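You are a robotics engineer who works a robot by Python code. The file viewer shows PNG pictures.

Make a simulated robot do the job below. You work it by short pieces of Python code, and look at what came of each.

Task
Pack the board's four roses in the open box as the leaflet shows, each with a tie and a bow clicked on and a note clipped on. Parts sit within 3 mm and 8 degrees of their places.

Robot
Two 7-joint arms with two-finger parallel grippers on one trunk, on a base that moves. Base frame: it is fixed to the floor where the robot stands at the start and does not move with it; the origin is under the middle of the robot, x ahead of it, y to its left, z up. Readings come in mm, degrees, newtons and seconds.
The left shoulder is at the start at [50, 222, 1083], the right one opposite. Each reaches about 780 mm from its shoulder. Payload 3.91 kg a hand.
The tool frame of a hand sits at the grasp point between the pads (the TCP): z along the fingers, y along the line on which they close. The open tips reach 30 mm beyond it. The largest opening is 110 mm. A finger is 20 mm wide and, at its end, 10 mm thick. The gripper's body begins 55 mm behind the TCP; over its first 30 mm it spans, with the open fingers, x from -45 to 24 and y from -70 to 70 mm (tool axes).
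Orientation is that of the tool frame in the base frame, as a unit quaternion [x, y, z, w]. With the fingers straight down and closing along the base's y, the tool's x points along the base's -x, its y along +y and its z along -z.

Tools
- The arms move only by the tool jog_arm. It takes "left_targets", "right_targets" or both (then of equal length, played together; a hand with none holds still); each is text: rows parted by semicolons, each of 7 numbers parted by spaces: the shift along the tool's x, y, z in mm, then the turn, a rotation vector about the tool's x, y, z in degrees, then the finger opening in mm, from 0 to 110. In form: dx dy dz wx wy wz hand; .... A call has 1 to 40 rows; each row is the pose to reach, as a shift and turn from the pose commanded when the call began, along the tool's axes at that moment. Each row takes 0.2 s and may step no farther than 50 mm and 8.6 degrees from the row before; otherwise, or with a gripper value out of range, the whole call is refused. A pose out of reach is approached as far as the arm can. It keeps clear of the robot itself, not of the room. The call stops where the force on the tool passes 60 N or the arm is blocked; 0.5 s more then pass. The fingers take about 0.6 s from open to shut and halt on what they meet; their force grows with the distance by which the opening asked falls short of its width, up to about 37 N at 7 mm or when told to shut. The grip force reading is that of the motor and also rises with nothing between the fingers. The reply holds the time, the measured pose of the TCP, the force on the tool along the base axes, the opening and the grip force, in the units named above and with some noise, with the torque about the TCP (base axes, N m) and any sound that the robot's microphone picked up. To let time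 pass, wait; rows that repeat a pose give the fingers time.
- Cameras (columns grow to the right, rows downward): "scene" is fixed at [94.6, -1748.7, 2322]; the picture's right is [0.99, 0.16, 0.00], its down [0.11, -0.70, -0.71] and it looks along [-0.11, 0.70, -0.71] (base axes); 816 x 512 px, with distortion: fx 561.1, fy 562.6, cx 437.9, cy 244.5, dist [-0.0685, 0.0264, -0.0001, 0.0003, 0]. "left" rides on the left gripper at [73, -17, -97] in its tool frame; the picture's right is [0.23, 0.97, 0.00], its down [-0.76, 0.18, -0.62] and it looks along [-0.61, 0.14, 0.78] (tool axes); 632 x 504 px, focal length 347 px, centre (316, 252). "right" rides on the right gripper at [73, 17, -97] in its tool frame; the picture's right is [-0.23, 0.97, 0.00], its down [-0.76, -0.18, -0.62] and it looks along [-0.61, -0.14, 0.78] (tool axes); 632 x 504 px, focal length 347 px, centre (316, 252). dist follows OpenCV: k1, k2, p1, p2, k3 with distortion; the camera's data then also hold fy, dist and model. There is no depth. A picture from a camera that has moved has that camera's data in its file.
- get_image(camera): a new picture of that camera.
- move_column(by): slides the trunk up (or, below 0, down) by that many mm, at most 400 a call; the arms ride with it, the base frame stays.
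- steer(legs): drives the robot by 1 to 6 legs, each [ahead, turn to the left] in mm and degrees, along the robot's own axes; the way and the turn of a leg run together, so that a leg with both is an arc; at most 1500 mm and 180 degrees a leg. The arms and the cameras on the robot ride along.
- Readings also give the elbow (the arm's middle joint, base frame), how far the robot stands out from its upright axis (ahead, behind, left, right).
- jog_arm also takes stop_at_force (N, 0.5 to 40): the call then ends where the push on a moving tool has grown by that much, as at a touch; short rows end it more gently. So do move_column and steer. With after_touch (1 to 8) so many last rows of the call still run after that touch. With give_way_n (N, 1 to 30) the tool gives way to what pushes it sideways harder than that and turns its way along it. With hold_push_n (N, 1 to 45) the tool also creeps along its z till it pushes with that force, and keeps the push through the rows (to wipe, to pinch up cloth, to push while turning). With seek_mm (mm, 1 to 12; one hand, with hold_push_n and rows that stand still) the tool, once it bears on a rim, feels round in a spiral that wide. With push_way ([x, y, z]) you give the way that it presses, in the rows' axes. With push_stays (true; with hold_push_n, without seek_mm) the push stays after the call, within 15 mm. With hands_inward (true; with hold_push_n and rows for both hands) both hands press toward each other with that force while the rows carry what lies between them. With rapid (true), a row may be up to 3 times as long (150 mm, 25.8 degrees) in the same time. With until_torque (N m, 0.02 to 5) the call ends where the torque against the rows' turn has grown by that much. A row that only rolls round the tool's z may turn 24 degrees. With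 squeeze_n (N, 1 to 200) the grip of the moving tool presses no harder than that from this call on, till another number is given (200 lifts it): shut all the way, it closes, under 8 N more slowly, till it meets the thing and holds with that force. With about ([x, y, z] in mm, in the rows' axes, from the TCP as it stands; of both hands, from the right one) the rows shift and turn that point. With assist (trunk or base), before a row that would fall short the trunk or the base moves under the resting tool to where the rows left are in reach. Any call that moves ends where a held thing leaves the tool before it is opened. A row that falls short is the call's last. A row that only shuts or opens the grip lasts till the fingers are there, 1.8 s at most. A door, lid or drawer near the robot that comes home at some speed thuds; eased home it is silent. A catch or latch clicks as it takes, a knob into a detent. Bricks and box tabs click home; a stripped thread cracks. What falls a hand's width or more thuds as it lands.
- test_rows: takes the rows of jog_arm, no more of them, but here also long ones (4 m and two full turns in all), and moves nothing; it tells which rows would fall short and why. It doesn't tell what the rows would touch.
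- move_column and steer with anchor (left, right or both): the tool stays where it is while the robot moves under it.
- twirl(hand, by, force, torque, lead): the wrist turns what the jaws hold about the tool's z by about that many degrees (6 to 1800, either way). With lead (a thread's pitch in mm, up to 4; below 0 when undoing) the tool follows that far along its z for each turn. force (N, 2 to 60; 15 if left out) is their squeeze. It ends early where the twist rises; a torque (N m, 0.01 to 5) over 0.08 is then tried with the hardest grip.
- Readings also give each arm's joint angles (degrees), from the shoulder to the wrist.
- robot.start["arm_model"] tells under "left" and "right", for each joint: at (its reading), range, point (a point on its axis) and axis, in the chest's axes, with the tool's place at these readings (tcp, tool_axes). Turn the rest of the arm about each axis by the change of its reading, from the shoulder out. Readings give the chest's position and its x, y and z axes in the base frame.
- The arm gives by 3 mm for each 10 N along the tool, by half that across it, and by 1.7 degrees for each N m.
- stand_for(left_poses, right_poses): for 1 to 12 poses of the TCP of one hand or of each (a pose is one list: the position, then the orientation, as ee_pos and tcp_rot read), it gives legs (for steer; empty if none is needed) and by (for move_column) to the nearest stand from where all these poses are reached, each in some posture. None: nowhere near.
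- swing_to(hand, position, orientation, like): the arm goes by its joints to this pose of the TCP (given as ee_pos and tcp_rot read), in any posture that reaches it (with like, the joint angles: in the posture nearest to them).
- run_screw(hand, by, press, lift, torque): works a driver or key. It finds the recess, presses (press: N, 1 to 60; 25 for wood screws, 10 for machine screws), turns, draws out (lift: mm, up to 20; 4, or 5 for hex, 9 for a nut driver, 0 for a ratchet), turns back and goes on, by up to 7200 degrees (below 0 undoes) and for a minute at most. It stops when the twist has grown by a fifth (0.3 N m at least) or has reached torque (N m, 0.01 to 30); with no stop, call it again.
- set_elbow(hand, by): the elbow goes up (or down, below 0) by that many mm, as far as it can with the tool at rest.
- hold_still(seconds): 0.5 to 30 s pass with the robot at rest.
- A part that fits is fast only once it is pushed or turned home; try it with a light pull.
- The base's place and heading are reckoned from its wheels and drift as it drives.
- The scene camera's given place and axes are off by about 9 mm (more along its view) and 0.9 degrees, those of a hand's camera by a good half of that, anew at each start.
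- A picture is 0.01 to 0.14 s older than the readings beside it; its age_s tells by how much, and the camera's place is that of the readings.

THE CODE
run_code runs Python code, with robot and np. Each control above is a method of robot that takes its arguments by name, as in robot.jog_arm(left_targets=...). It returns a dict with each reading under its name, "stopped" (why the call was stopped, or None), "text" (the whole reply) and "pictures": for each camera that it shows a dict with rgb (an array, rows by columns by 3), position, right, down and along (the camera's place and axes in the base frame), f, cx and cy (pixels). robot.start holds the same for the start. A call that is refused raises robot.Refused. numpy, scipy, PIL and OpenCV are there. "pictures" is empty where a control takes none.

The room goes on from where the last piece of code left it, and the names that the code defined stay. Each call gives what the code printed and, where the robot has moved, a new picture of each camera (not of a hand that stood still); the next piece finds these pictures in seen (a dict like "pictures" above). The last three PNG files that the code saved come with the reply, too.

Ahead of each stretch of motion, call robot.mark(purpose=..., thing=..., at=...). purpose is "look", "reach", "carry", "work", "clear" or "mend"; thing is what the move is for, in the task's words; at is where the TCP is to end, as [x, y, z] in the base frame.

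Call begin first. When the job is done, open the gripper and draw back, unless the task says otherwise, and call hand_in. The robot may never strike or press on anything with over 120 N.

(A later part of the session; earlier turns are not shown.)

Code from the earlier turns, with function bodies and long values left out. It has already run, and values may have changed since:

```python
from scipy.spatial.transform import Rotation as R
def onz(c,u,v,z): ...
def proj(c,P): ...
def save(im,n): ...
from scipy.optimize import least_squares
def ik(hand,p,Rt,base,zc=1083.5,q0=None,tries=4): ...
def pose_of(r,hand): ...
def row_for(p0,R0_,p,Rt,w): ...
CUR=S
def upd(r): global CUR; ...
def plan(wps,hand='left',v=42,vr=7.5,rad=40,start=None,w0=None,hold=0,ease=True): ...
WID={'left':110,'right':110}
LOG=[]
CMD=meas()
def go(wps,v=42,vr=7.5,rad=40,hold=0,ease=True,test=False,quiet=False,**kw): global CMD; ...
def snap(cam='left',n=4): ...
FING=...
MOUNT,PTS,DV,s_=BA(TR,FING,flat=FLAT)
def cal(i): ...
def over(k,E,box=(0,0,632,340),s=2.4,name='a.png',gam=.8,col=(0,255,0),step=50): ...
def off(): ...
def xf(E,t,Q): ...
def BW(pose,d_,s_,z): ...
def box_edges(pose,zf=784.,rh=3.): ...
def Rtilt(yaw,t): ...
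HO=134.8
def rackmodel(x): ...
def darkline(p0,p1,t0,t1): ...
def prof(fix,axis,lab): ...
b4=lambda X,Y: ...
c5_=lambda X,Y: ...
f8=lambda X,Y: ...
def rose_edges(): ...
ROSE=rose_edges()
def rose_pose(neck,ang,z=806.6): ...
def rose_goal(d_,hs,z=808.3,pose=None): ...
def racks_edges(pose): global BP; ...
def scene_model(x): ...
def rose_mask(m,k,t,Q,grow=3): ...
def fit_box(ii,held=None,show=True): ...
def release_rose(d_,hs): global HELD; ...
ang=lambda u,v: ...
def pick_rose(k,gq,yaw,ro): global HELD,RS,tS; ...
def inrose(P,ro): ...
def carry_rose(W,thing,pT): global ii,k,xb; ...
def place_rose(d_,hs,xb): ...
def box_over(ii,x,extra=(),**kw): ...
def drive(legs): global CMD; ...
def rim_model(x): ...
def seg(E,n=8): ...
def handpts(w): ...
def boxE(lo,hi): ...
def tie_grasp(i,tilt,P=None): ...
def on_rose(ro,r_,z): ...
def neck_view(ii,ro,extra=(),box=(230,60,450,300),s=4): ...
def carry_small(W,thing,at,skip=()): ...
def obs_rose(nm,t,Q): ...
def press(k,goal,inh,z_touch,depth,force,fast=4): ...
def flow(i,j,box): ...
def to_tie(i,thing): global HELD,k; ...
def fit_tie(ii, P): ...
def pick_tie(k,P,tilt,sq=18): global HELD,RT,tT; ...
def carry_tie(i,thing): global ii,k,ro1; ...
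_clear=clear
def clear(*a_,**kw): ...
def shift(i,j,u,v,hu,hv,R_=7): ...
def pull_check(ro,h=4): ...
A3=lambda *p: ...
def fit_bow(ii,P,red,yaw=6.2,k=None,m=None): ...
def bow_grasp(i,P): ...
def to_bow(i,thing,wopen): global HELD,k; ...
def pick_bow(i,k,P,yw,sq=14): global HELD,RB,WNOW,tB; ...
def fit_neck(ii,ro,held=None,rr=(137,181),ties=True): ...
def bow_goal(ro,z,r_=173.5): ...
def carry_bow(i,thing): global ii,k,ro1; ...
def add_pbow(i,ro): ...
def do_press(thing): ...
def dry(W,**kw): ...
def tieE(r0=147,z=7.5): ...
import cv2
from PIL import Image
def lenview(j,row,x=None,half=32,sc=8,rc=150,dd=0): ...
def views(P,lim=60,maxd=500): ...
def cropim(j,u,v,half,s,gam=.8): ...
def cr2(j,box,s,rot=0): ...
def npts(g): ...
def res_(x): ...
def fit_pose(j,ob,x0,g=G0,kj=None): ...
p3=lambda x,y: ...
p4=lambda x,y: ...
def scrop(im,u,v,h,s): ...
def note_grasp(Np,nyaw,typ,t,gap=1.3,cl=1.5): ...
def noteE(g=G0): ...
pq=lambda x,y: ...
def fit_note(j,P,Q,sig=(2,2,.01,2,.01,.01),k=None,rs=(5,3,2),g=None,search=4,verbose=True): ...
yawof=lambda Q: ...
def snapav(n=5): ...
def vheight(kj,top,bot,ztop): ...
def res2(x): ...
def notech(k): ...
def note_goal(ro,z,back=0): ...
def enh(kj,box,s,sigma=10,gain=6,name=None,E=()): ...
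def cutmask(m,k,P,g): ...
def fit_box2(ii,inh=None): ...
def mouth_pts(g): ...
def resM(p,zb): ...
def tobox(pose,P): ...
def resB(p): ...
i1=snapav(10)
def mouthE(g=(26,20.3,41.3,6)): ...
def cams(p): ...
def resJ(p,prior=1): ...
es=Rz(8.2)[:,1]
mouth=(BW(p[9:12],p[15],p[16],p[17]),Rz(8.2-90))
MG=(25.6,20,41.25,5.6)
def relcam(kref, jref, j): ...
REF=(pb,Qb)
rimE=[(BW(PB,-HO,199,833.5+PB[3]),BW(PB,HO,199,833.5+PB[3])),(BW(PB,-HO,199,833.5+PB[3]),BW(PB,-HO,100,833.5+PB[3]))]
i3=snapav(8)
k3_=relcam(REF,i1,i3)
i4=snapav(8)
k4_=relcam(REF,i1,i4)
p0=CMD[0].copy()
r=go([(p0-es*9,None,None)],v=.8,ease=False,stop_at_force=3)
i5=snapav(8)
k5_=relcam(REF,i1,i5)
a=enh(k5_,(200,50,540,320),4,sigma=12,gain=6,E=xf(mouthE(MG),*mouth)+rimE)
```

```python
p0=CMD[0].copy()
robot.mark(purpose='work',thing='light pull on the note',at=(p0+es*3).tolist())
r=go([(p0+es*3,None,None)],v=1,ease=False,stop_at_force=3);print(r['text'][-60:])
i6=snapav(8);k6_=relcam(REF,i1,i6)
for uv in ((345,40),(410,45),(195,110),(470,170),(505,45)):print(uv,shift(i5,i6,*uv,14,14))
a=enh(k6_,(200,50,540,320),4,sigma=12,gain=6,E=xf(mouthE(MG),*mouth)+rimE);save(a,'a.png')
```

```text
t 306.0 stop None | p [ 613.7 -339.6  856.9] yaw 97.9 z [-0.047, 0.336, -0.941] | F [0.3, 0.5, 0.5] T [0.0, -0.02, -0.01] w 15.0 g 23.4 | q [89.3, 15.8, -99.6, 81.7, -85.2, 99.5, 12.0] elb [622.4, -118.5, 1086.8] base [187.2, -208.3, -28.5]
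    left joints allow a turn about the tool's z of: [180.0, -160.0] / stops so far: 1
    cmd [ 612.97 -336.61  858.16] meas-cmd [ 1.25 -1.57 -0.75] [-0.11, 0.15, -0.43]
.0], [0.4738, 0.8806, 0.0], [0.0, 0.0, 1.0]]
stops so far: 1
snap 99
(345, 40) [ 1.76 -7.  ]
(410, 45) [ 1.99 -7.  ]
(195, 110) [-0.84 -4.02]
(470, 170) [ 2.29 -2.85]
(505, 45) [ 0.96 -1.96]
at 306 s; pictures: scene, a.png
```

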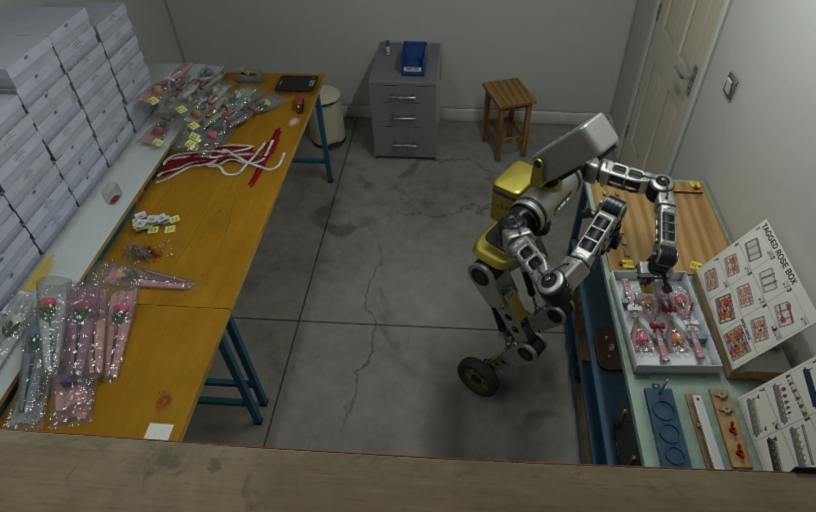

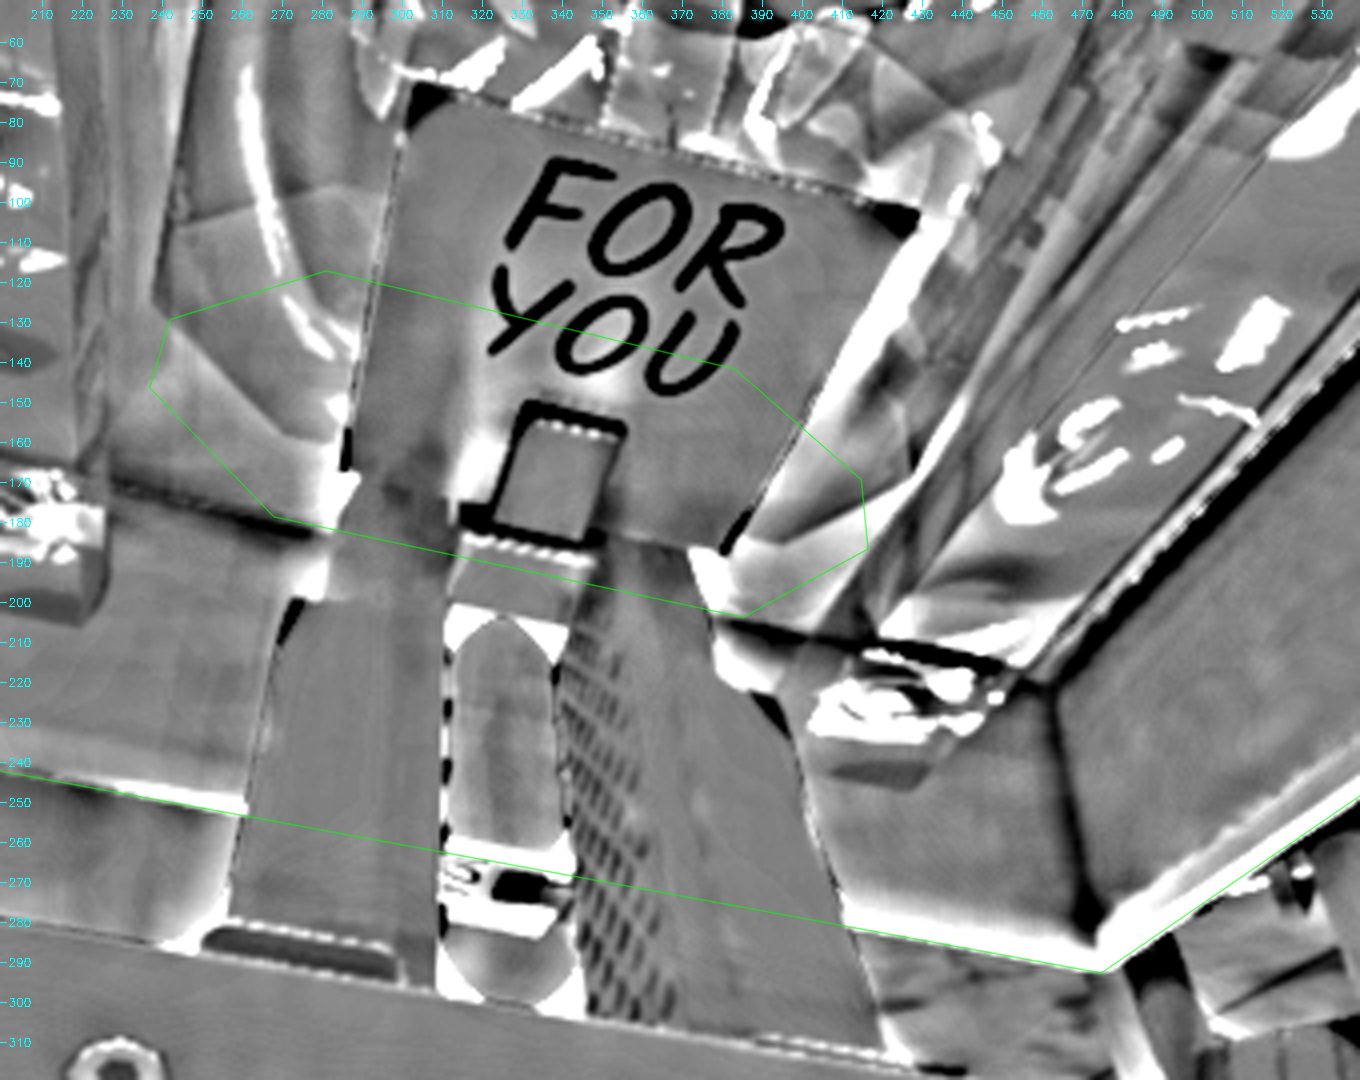

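```python
CMDR=pose_of(CUR,'right');print(CMDR,WID)
def goR(wps,v=42,vr=7.5,rad=40,hold=0,ease=True,test=False,dry=False,**kw):
    global CMDR
    rows,w=plan(wps,'right',v,vr,rad,hold=hold,ease=ease,start=CMDR);assert len(rows)<=40,len(rows);txt=';'.join(rows)
    if test or dry:
        t=robot.test_rows(right_targets=txt)['text']
        if dry:print(len(rows),'rows',t);return rows
        if 'every row is in reach' not in t:raise RuntimeError(t)
    r=upd(robot.jog_arm(right_targets=txt,**kw));WID['right']=w;x=np.array(rows[-1].split(),float)
    CMDR=(CMDR[0]+CMDR[1]@x[:3],CMDR[1]@R.from_rotvec(x[3:6],degrees=True).as_matrix());m=pose_of(r,'right');repR(r)
    print('    cmd',CMDR[0],'meas-cmd',m[0]-CMDR[0],np.round(R.from_matrix(m[1]@CMDR[1].T).as_rotvec(degrees=True),2).tolist())
    if r['stopped']:CMDR=m
    return r
def repR(r):
    print('t',r['clock'],'stop',r['stopped'],'| R p',r['right_ee_pos'],'F',r['right_wrist_force'],'w',r['right_width'],'g',r['right_grip_force'],'q',r['right_joint angles'],'elb',r['right_elbow'],'| L p',r['left_ee_pos'],'F',r['left_wrist_force'],[l for l in r['text'].split('\n') if l.startswith('heard')])
BP2=np.array([664.1,-471.3,8.2])
tipR=BW(BP2,-30,-175,803.5);QR=Rtilt(98.2,12);pR=tipR-QR[:,2]*30;print(pR)
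WR=[(CMDR[0]+[60,-90,-50],None,90),(pR+[-30,0,100],QR,50),(pR+[0,0,48],QR,40)]
rows=goR(WR,rad=60,dry=True)
print(ik('right',pR,QR,[187.2,-208.3,-28.5],zc=1091,q0=CUR['right_joint angles']))
WID_=WID['left'];_clear(WR+[(pR,QR,40)],start=CMDR,w0=110,held=None,rad=60,skip=('placed4_5','placed4_6'))
```

```text
(array([ 401.2, -473.2, 1078.5]), array([[-0.88,  0.47,  0.  ],
       [ 0.47,  0.88,  0.  ],
       [ 0.  ,  0.  , -1.  ]])) {'left': 0, 'right': 110}
[ 658.48 -642.62  832.84]
24 rows right hand would fall short: row 11, 12, 13, 14, 15, 16, 17, 18, 19, 20, 21, 22, 23, 24 (row 11: joint 7 at its end (1 is at the shoulder); short by 7.0 mm and 4.0 degrees; another posture of the arm reaches the last pose; with assist the robot looks for a place from which the rows are in reach)
(np.float64(0.0019090818069581266), array([  80.4 ,   10.58,  -84.2 ,   42.  , -111.29,   84.64,   85.61]))
clearance {'hand-box right': (10.4, 0.97), 'hand-placed2_0': (14.1, 1.0), 'hand-placed3_0': (14.1, 1.0), 'hand-table': (19.4, 1.0)}
at 306 s; pictures: scene
```

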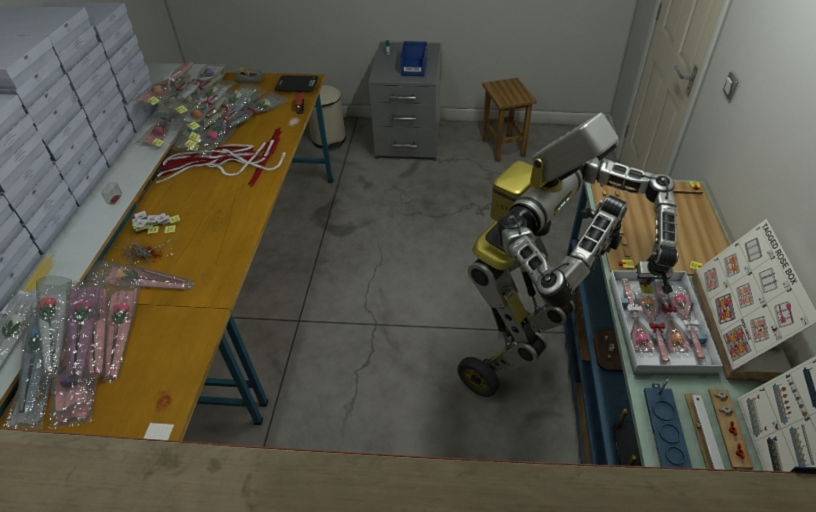

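```python
QR=Rtilt(-81.8,-10);pR=tipR-QR[:,2]*30;print(pR,QR[:,2])
WR=[(CMDR[0]+[70,-110,-50],None,90),(pR+[-30,-15,100],QR,50),(pR+[0,0,48],QR,40)]
rows=goR(WR,rad=60,dry=True);rows=goR(WR+[(pR,QR,40)],rad=30,dry=True)
from scipy.spatial import cKDTree
def handgap(pl,Ql,wl,pr,Qr,wr):
    A_=handpts(wl)@Ql.T+pl;B_=(handpts(wr)*[1,-1,1])@Qr.T+pr;return cKDTree(A_).query(B_)[0].min()
for x_ in rows[8::2]:
    x_=np.array(x_.split(),float);print(round(handgap(*CMD,15,CMDR[0]+CMDR[1]@x_[:3],CMDR[1]@R.from_rotvec(x_[3:6],degrees=True).as_matrix(),x_[6])),end=' ')
_clear(WR+[(pR,QR,40)],start=CMDR,w0=110,held=None,rad=60,skip=('placed4_5','placed4_6'))
```

```text
[ 658.62 -643.63  833.04] [ 0.02 -0.17 -0.98]
14 rows every row is in reach
16 rows every row is in reach
51 60 66 49 clearance {'hand-box right': (10.3, 0.95), 'hand-placed2_0': (15.3, 1.0), 'hand-placed3_0': (15.3, 1.0), 'hand-table': (19.8, 1.0)}
at 306 s; pictures: scene
```

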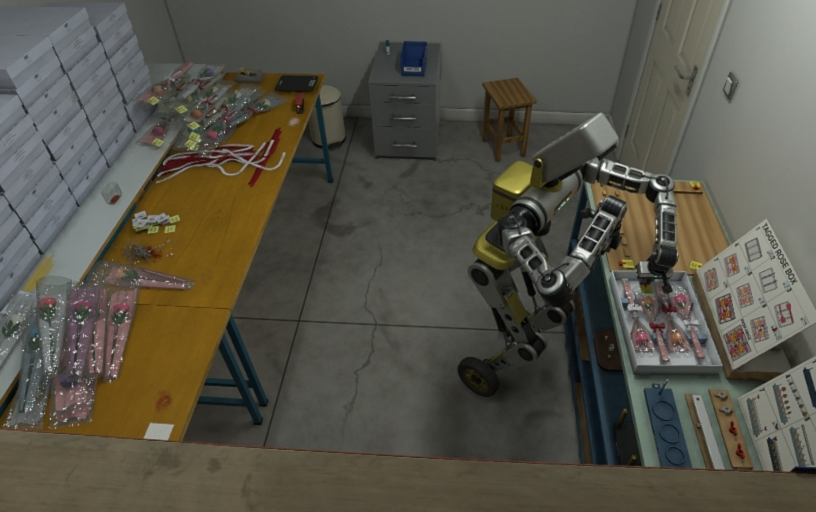

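```python
robot.mark(purpose='reach',thing='stem end of the near orange rose',at=pR.tolist())
r=goR(WR,rad=60,test=True)
c=snap('right',8);iR=len(LOG)-1
def rcam(j,mount=np.zeros(7)):
    c=LOG[j];p_,Q_=c['tcp'],c['Rt'];Rc0=np.array([[-.23,.97,0],[-.76,-.18,-.62],[-.61,-.14,.78]]).T
    Rc=np.array([c['right'],c['down'],c['along']]).T@R.from_rotvec(mount[3:6],degrees=True).as_matrix()
    return dict(position=np.array(c['position'])+Q_@mount[:3],right=Rc[:,0],down=Rc[:,1],along=Rc[:,2],f=347*(1+mount[6]/100),cx=315.5,cy=251.5,rgb=c['rgb'],tcp=p_,Rt=Q_)
kR=rcam(iR)
def fingE(w):
    E=[]
    for sg in(-1,1):E+=boxE((-10,min(sg*w/2,sg*(w/2+10)),0),(10,max(sg*w/2,sg*(w/2+10)),30))
    return E
E=box_edges(BP2)[:4]+box_edges(BP2)[8:12]+racks_edges(BP2)+xf(fingE(LOG[iR]['w']),kR['tcp'],kR['Rt'])
t,Q=rose_goal(-30,1,810.3,BP2);E+=xf(ROSE,t-es*10.5,Q)
_=over(kR,E,box=(0,0,632,340),s=2.6)
print(FING,MOUNT)
```

```text
t 309.5 stop None | R p [657.6, -643.8, 881.8] F [0.5, 0.4, 0.7] w 40.3 g 0.1 q [89.8, 12.0, -96.9, 42.8, -94.9, 84.4, -94.7] elb [369.3, -606.1, 1089.8] | L p [613.6, -339.6, 856.9] F [0.2, 0.2, -0.6] []
    cmd [ 658.63 -643.64  881.04] meas-cmd [-1.03 -0.16  0.76] [0.23, 0.23, -0.24]
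snap 100
[((10, -54.9, 30), (194, 144.3)), ((-10, -54.9, 30), (193.6, 187.5)), ((10, 54.9, 30), (453.8, 202.7)), ((-10, 54.9, 30), (435, 236.5)), ((10, -25.05, 30), (269.8333333333333, 161.5)), ((10, 25.05, 30), (390.0, 188.66666666666666)), ((-10, 25.05, 30), (375.0, 223.5))] [-2.05 -4.12 -6.01  0.19  0.17 -0.44 -0.05]
at 309 s; pictures: scene, right, a.png
```

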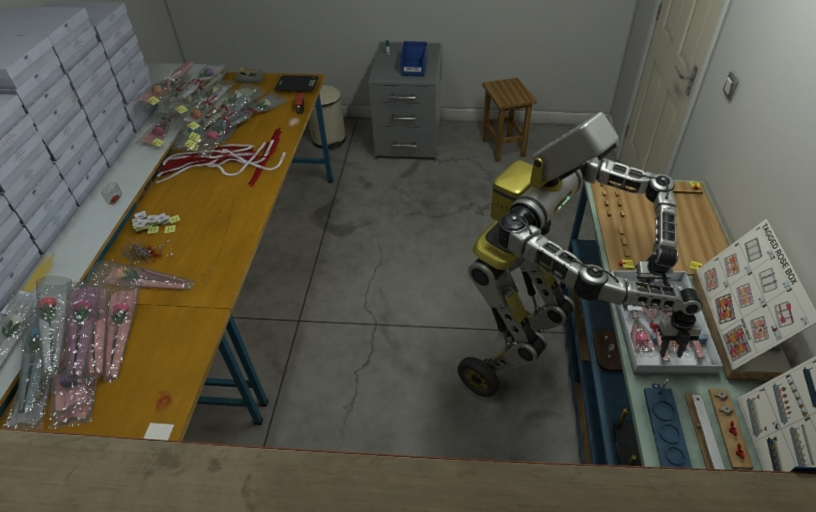

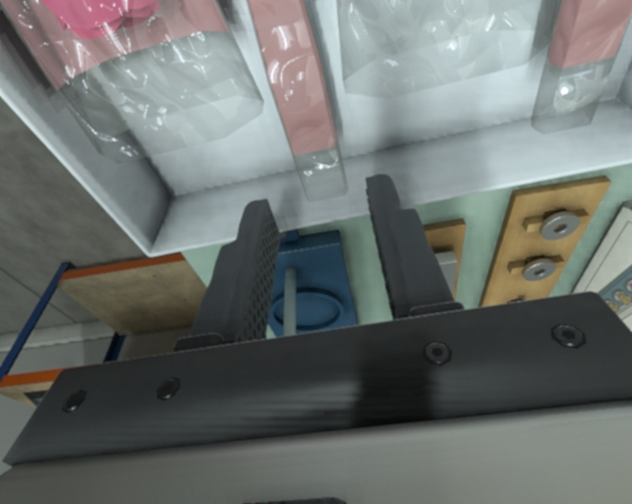

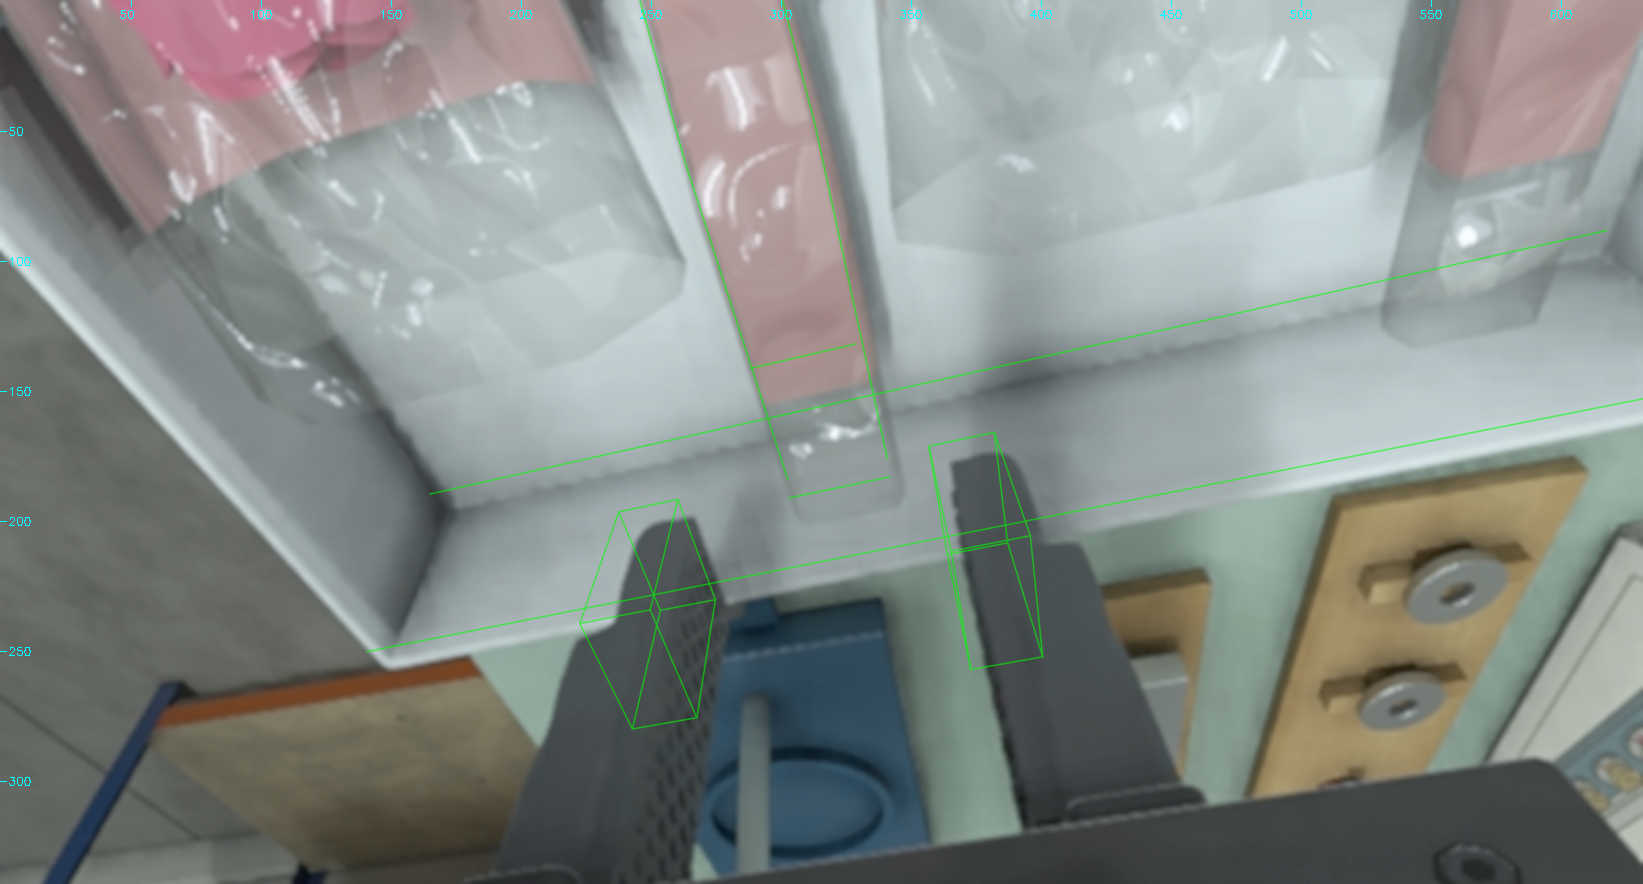

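```python
a=over(kR,[],box=(130,140,410,280),s=5,step=10,gam=.9,name=None);save(a,'a.png')
k42=rcam(42);a=over(k42,[],box=(160,130,480,260),s=5,step=10,gam=.7,name='b.png');print(LOG[42]['w'],LOG[iR]['w'])
```

```text
110.0 40.3
at 309 s; pictures: a.png, b.png
```

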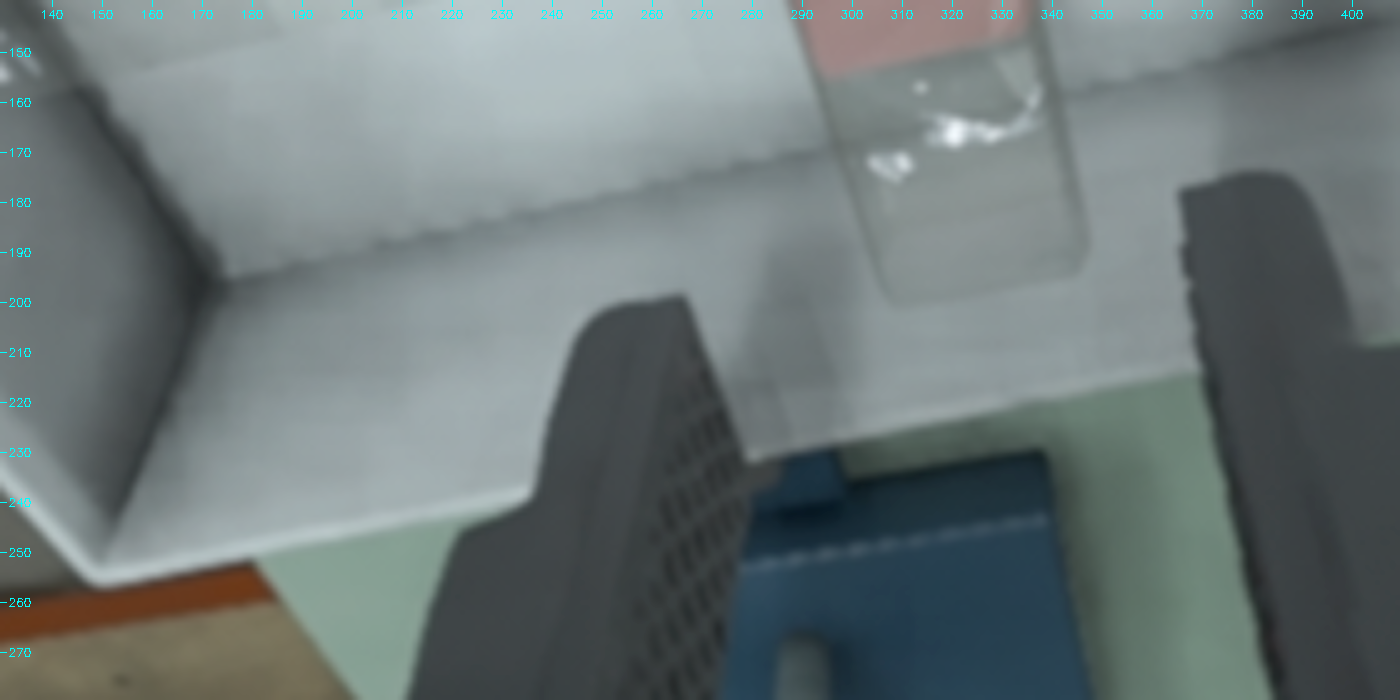

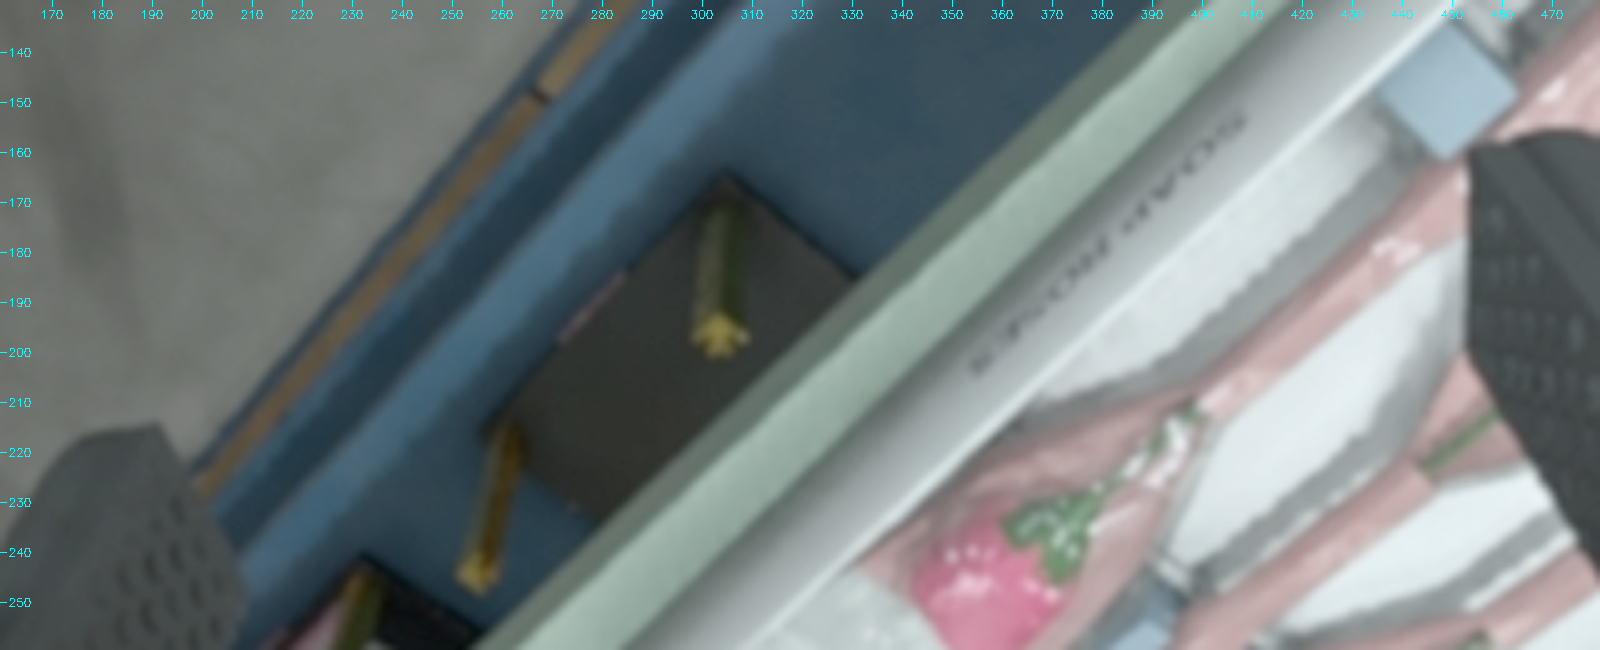

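```python
FR=[(42,(10,-55,30),(191.5,214)),(42,(-10,-55,30),(209.5,249)),(42,(10,55,30),(453.3,158.5)),(42,(-10,55,30),(452.7,201)),(iR,(10,-20.05,30),(266.7,198.3)),(iR,(10,20.05,30),(365.3,177.3))]
def resR(p):
    o=[];mt=np.r_[p[:6],0];pose=p[6:9];dz=p[9]
    for j,P,uv in FR:kk=rcam(j,mt);o+=list((proj(kk,kk['tcp']+kk['Rt']@A3(*P))[0]-uv)/.5)
    kk=rcam(iR,mt)
    for P,uv in (((-132.2,-196,782.7),(173,197)),((132.2,-196,782.7),(617,97)),((-HO,-199.3,833.5),(148.3,257.8))):o+=list((proj(kk,BW(pose,P[0],P[1],P[2]+dz))[0]-uv)/1.)
    for u,v,z,ax_,val in ((365,214.5,833.5,1,-199.3),(630,163.5,833.5,1,-199.3),(0,98,833.5,0,-HO),(380,151.7,782.7,1,-196)):o.append((tobox(pose,onz(kk,u,v,z+dz))[ax_]-val)/.5)
    return o+list(p[:3]/5)+list(p[3:6]/.6)+list((p[6:9]-BP2)/[2,2,.4])+[dz/1.5]
sR=least_squares(resR,np.r_[np.zeros(6),BP2,0]);print(sR.x,np.round(sR.fun,1));MOUNTR=np.r_[sR.x[:6],0];xR=sR.x[6:10];kR=rcam(iR,MOUNTR)
for nm,uv,z in (('tail L',(308,201),818),('tail R',(344.5,194.5),818),('paper L',(294.5,155.5),818),('paper R',(335,148),818),('edge L',(246,0),812),('edge R',(303,0),812)):print(nm,tobox(xR,onz(kR,*uv,z+xR[3])))
print('tip now',tobox(xR,kR['tcp']+kR['Rt'][:,2]*30))
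```

```text
[   2.14   -2.66   -0.32    0.56    0.04    0.03  663.37 -473.62    8.39
    0.23] [-1.1 -0.7  1.   0.9  0.5 -1.5  0.8  1.7  2.8 -1.  -3.7  0.9 -1.4 -0.5
 -0.4 -0.5  0.4  1.2  2.3  0.4 -1.1 -2.7  0.4 -0.5 -0.1  0.9  0.1  0.
 -0.4 -1.2  0.5  0.2]
tail L [ -40.8  -194.51  818.23]
tail R [ -20.8  -195.27  818.23]
paper L [ -40.18 -165.6   818.23]
paper R [ -20.45 -166.55  818.23]
edge L [ -40.66 -102.91  812.23]
edge R [ -20.56 -107.83  812.23]
tip now [ -30.67 -172.6   852.23]
at 309 s; pictures: none, as the robot has not moved
```

```python
pt=CMDR[0]-es*2.2+[0,0,-48.4]
r=goR([(pt+[0,0,16],None,36),(pt,None,34)],v=14,rad=4)
c=snap('right');kR2=rcam(len(LOG)-1,MOUNTR)
def gripR(w,sq=None):
    kw={} if sq is None else dict(squeeze_n=sq)
    r=upd(robot.jog_arm(right_targets='0 0 0 0 0 0 %g'%w,**kw));WID['right']=w;repR(r);return r
r=gripR(0,14)
```

```text
t 311.2 stop None | R p [658.6, -646.5, 833.0] F [-0.4, -0.2, -0.8] w 34.4 g 0.0 q [85.1, 10.2, -98.1, 39.0, -96.3, 79.7, -95.7] elb [369.2, -595.4, 1066.5] | L p [613.6, -339.6, 856.9] F [0.8, -0.2, -0.7] []
    cmd [ 658.94 -645.81  832.64] meas-cmd [-0.34 -0.69  0.36] [-0.19, 0.29, -0.17]
snap 101
t 312.7 stop None | R p [658.5, -646.5, 833.0] F [0.6, -0.8, 1.0] w 23.5 g 10.9 q [85.1, 10.6, -98.0, 39.6, -96.3, 79.5, -95.7] elb [367.1, -599.0, 1064.6] | L p [613.6, -339.6, 856.9] F [0.5, -0.8, -0.5] []
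at 313 s; pictures: scene, right
```

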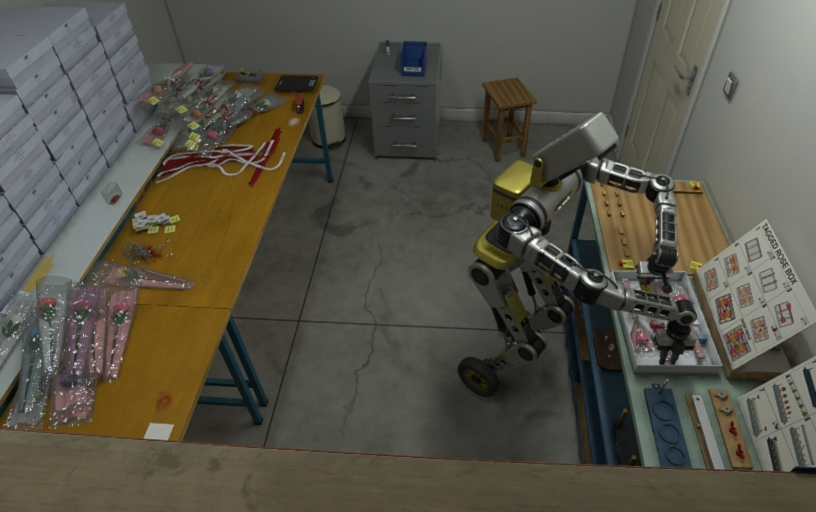

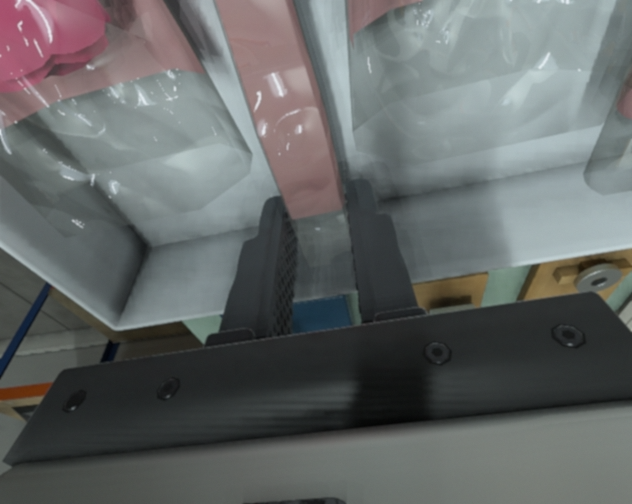

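```python
def go2(dL,dR,n,**kw):
    global CMD,CMDR
    f=lambda C,d,w:';'.join(row_for(C[0],C[1],C[0]+np.array(d)*t,C[1],w) for t in (.5-.5*np.cos(np.pi*np.arange(1,n+1)/n)))
    r=upd(robot.jog_arm(left_targets=f(CMD,dL,WID['left']),right_targets=f(CMDR,dR,WID['right']),**kw));repR(r)
    CMD=(CMD[0]+dL,CMD[1]);CMDR=(CMDR[0]+dR,CMDR[1])
    if r['stopped']:CMD=pose_of(r,'left');CMDR=pose_of(r,'right')
    return r
robot.mark(purpose='work',thing='rose back to its place and note pressed home',at=(CMD[0]+es*7.5).tolist())
r=go2(es*8.5,es*10.5,5)
i7=snapav(5)
r=go([(CMD[0]-es*5,None,None)],v=.5,ease=False,stop_at_force=6);repR(r)
i8=snapav(5)
for uv in ((345,40),(410,45)):print(uv,shift(i5,i7,*uv,14,14),shift(i5,i8,*uv,14,14))
```

```text
t 314.8 stop None | R p [657.2, -636.3, 833.6] F [-0.3, -0.4, 0.0] w 23.5 g 11.1 q [85.3, 11.2, -98.3, 42.9, -96.7, 79.7, -93.0] elb [370.4, -600.2, 1066.0] | L p [611.2, -331.5, 858.0] F [0.3, -0.7, 0.2] []
snap 102
t 317.2 stop None | p [ 612.8 -333.7  858.3] yaw 98.0 z [-0.046, 0.34, -0.939] | F [-0.6, 5.4, 1.0] T [0.07, 0.02, -0.02] w 15.0 g 23.7 | q [89.2, 16.7, -99.9, 82.9, -85.3, 99.4, 12.3] elb [623.4, -117.9, 1088.0] base [187.2, -208.3, -28.5]
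    left joints allow a turn about the tool's z of: [180.0, -160.0] / stops so far: 1
    cmd [ 612.47 -333.14  858.16] meas-cmd [ 0.8  0.3 -1.1] [0.09, 0.17, -0.4]
t 317.2 stop None | R p [656.8, -637.5, 833.7] F [1.2, -3.4, 0.9] w 23.5 g 11.2 q [85.2, 11.2, -98.3, 42.5, -96.8, 79.6, -93.1] elb [368.8, -600.8, 1066.4] | L p [612.8, -333.7, 858.3] F [-0.6, 5.4, 1.0] []
snap 103
(345, 40) [-1.32 -2.11] [-1.59  0.25]
(410, 45) [-1.24 -2.45] [-1.35  0.21]
at 317 s; pictures: scene, right, left
```

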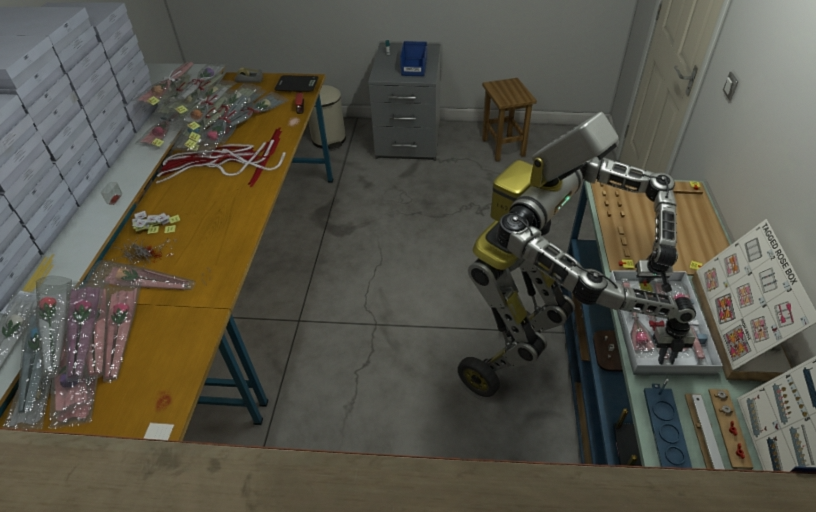

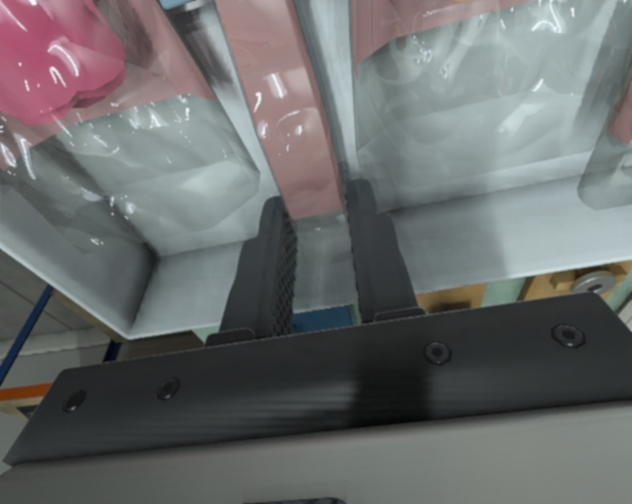

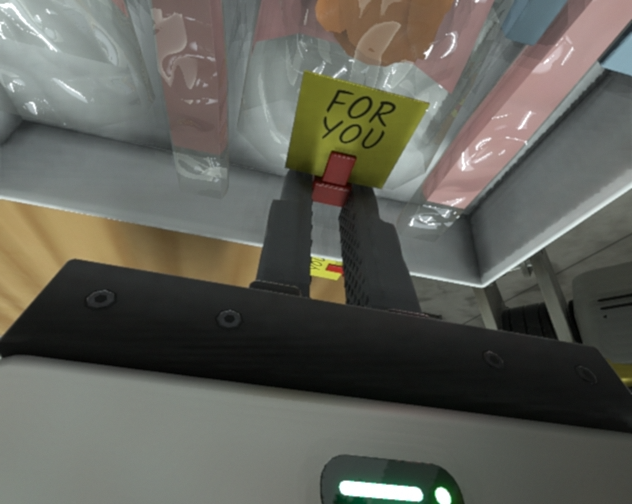

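```python
p5=CMD[0].copy()
r=go([(CMD[0]-es*4.5,None,None)],v=.6,ease=False,stop_at_force=8,hold=2);repR(r)
i9=snapav(5)
for uv in ((345,40),(410,45),(360,125)):print(uv,shift(i8,i9,*uv,14,14))
```

```text
t 319.4 stop None | p [ 613.2 -336.2  858. ] yaw 97.8 z [-0.046, 0.346, -0.937] | F [-1.5, 9.6, 1.8] T [0.14, 0.0, -0.01] w 15.0 g 23.6 | q [89.1, 15.8, -99.9, 81.7, -85.2, 99.8, 12.1] elb [621.8, -118.2, 1085.9] base [187.2, -208.3, -28.5]
    left joints allow a turn about the tool's z of: [180.0, -160.0] / stops so far: 1
    cmd [ 613.11 -337.59  858.16] meas-cmd [ 0.43  1.83 -0.45] [0.51, 0.2, -0.44]
t 319.4 stop None | R p [657.8, -640.6, 833.5] F [2.3, -8.7, 0.4] w 23.5 g 11.4 q [85.3, 11.2, -98.5, 42.4, -97.1, 79.5, -93.1] elb [368.6, -600.9, 1067.6] | L p [613.2, -336.2, 858.0] F [-1.5, 9.6, 1.8] []
snap 104
(345, 40) [0.12 0.12]
(410, 45) [0.22 0.41]
(360, 125) [0.05 0.06]
at 319 s; pictures: scene, left
```

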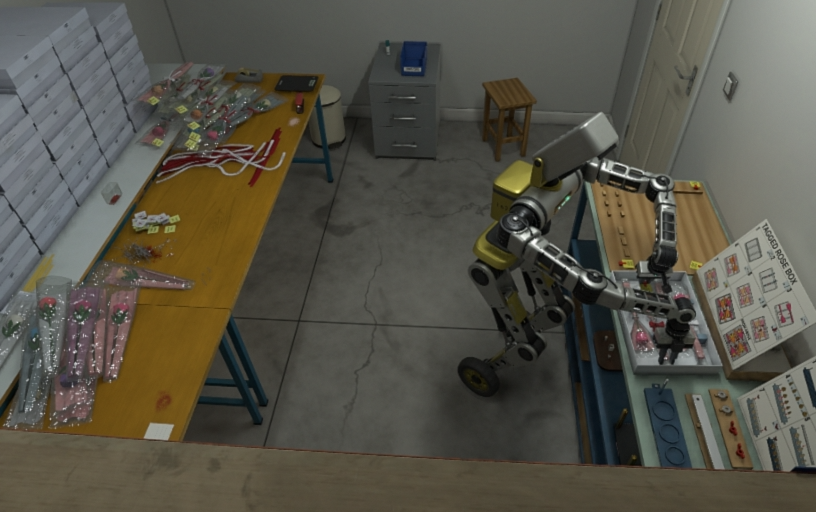

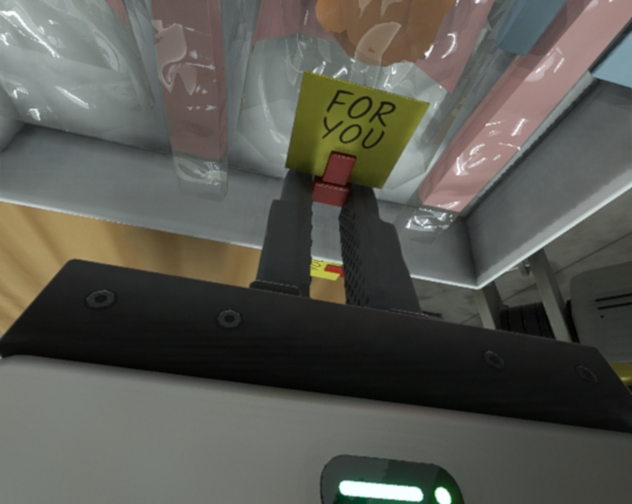

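```python
pc=p5+es*4.0   # contact point, no load
robot.mark(purpose='work',thing='light pull on the note',at=(pc+es*2).tolist())
r=go([(pc+es*2,None,None)],v=2,ease=False,hold=2);repR(r)
i10=snapav(5)
for uv in ((345,40),(410,45),(360,125)):print(uv,shift(i8,i10,*uv,14,14))
```

```text
t 321.1 stop None | p [ 611.5 -330.1  858.2] yaw 97.9 z [-0.048, 0.335, -0.941] | F [0.2, -0.1, 1.0] T [0.0, 0.02, 0.02] w 15.0 g 23.7 | q [89.2, 17.6, -99.8, 84.3, -85.4, 99.2, 12.8] elb [628.6, -107.1, 1088.6] base [187.2, -208.3, -28.5]
    left joints allow a turn about the tool's z of: [180.0, -160.0] / stops so far: 1
    cmd [ 611.61 -327.2   858.16] meas-cmd [ 0.05 -2.14 -0.33] [-0.2, 0.19, -0.39]
t 321.1 stop None | R p [657.4, -635.6, 833.5] F [-0.7, -0.2, -0.5] w 23.5 g 11.7 q [85.3, 11.1, -98.3, 42.7, -96.7, 79.7, -93.0] elb [368.2, -600.6, 1067.4] | L p [611.5, -330.1, 858.2] F [0.2, -0.1, 1.0] []
snap 105
(345, 40) [-0.72 -7.  ]
(410, 45) [-0.27 -7.  ]
(360, 125) [0.03 0.06]
at 321 s; pictures: scene, right, left
```

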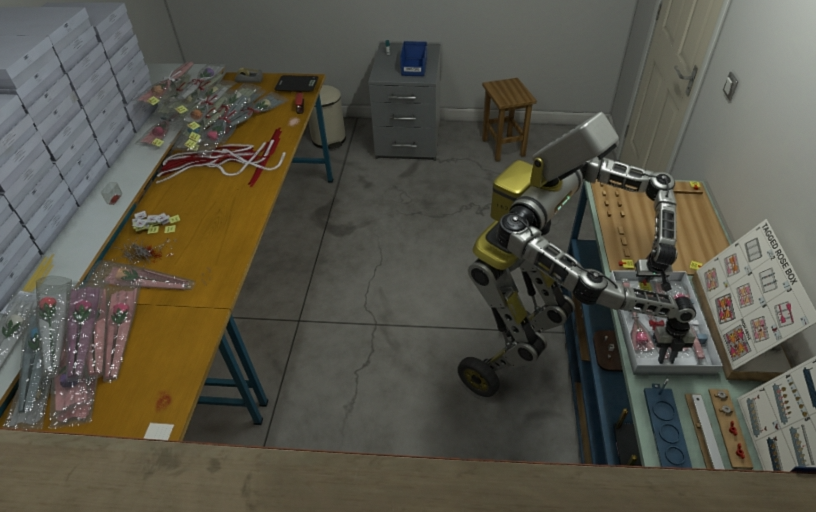

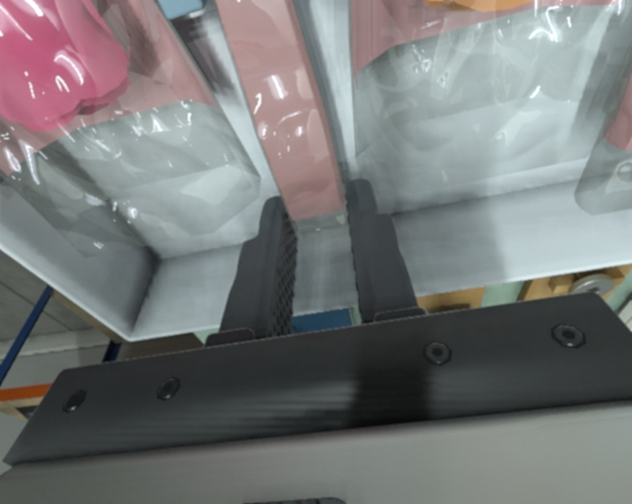

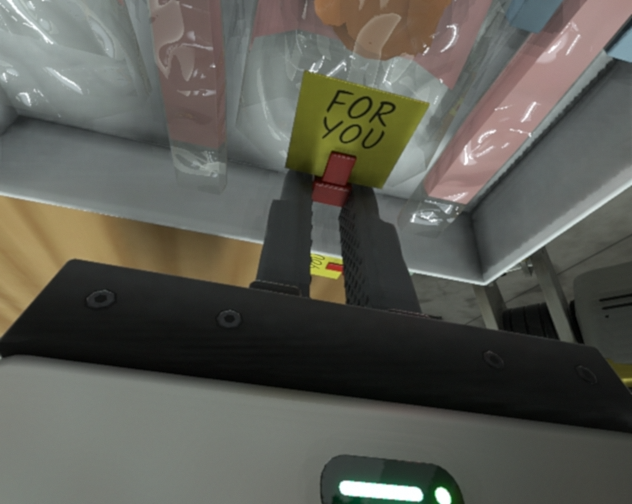

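```python
p0=CMD[0].copy()
robot.mark(purpose='work',thing='note onto the near orange rose',at=(p0+[0,0,-1]).tolist())
r=go([(p0+[0,0,-2.0],None,None)],v=.5,ease=False,stop_at_force=2,hold=3);repR(r)
i11=snapav(5)
for uv in ((345,40),(410,45),(360,125),(195,110),(470,170)):print(uv,shift(i10,i11,*uv,14,14))
kk=cal(i10);kl=dict(kk,position=kk['position']+[0,0,-2])
for nm,P_ in (('flower',onz(kk,345,40,820)),('neighbour',onz(kk,195,110,818)),('neighbour',onz(kk,470,170,818))):print(nm,proj(kl,P_)-proj(kk,P_))
```

```text
t 322.6 stop stopped in row 5 (left hand): the force on the tool changed by as much as was asked; the commanded pose now lies on the row's line, as far along as the tool got | p [ 611.4 -329.7  857.8] yaw 97.9 z [-0.047, 0.333, -0.942] | F [-0.4, -0.2, 0.9] T [-0.03, 0.0, 0.0] w 15.0 g 23.4 | q [89.2, 17.6, -99.8, 84.3, -85.4, 99.2, 12.8] elb [628.6, -107.1, 1088.6] base [187.2, -208.3, -28.5]
    left joints allow a turn about the tool's z of: [180.0, -160.0] / stops so far: 1 / stopped in row 5 (left hand): the force on the tool changed by as much as was asked; the commanded pose now lies on the row's line, as far along as the tool got
    cmd [ 611.61 -327.21  856.16] meas-cmd [-0.06 -1.77  1.27] [-0.21, 0.16, -0.4]
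t 322.6 stop stopped in row 5 (left hand): the force on the tool changed by as much as was asked; the commanded pose now lies on the row's line, as far along as the tool got | R p [657.3, -635.9, 833.7] F [0.0, 0.1, -0.9] w 23.5 g 10.8 q [85.3, 11.1, -98.3, 42.7, -96.7, 79.7, -93.0] elb [368.2, -600.6, 1067.4] | L p [611.4, -329.7, 857.8] F [-0.4, -0.2, 0.9] []
snap 106
(345, 40) [ 0.61 -2.15]
(410, 45) [ 0.73 -2.06]
(360, 125) [-0. -0.]
(195, 110) [-0.23 -0.03]
(470, 170) [ 0.61 -0.1 ]
flower [[-0.24  3.43]]
neighbour [[-1.41  3.27]]
neighbour [[0.74 3.4 ]]
at 323 s; pictures: scene
```

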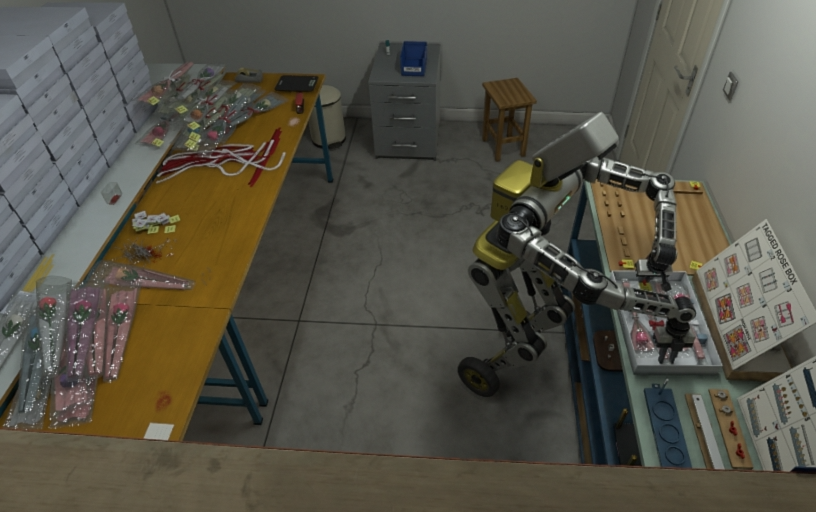

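```python
P_=[(484,278),(18,122),(520,20),(618,50),(440,215),(200,160),(60,60),(330,30),(400,30),(440,70),(262,120),(415,172)]
for uv in P_:
    try:print(uv,shift(i10,i11,*uv,10,12),shift(i3,i11,*uv,10,24))
    except Exception as e:print(uv,'x')
kk=cal(i11)
for z,uv in ((833,(484,278)),(783,(18,122)),(814,(520,20)),(820,(400,30)),(816,(415,172))):
    P0_=onz(kk,*uv,z);print(uv,'down1',(proj(dict(kk,position=kk['position']+[0,0,-1]),P0_)-uv)[0],'back1',(proj(dict(kk,position=kk['position']+es),P0_)-uv)[0])
d=np.abs(LOG[i11]['rgb'].astype(float)-LOG[i10]['rgb']).mean(2);Image.fromarray(cv2.resize(np.clip(d*8,0,255).astype(np.uint8)[:320],None,fx=2.4,fy=2.4)).save('a.png')
```

```text
(484, 278) [0.58 0.06] [ 1.43 -0.5 ]
(18, 122) [-0.98 -0.28] [-2.26 -2.66]
(520, 20) x
(618, 50) [ 1.64 -0.81] [ 3.   -3.57]
(440, 215) [0.32 0.07] [ 1.57 -1.27]
(200, 160) [-0.46  0.06] [-0.39 -1.73]
(60, 60) [-0.77 -0.29] [-0.62 -3.27]
(330, 30) [ 0.49 -2.46] [-0.24 -7.  ]
(400, 30) [ 1.24 -2.61] [-0.66 -7.  ]
(440, 70) [ 1.01 -1.93] [ 0.5 -7. ]
(262, 120) [ 0.13 -1.41] [-2.2 -4.7]
(415, 172) [ 0.76 -1.21] [ 1.03 -2.13]
(484, 278) down1 [0.33 1.6 ] back1 [ 1.14 -0.81]
(18, 122) down1 [-0.94  1.19] back1 [-0.87 -1.5 ]
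(520, 20) down1 [0.81 1.66] back1 [ 2.44 -3.65]
(400, 30) down1 [0.2  1.73] back1 [ 1.48 -3.59]
(415, 172) down1 [0.19 1.64] back1 [ 1.06 -1.6 ]
at 323 s; pictures: a.png
```

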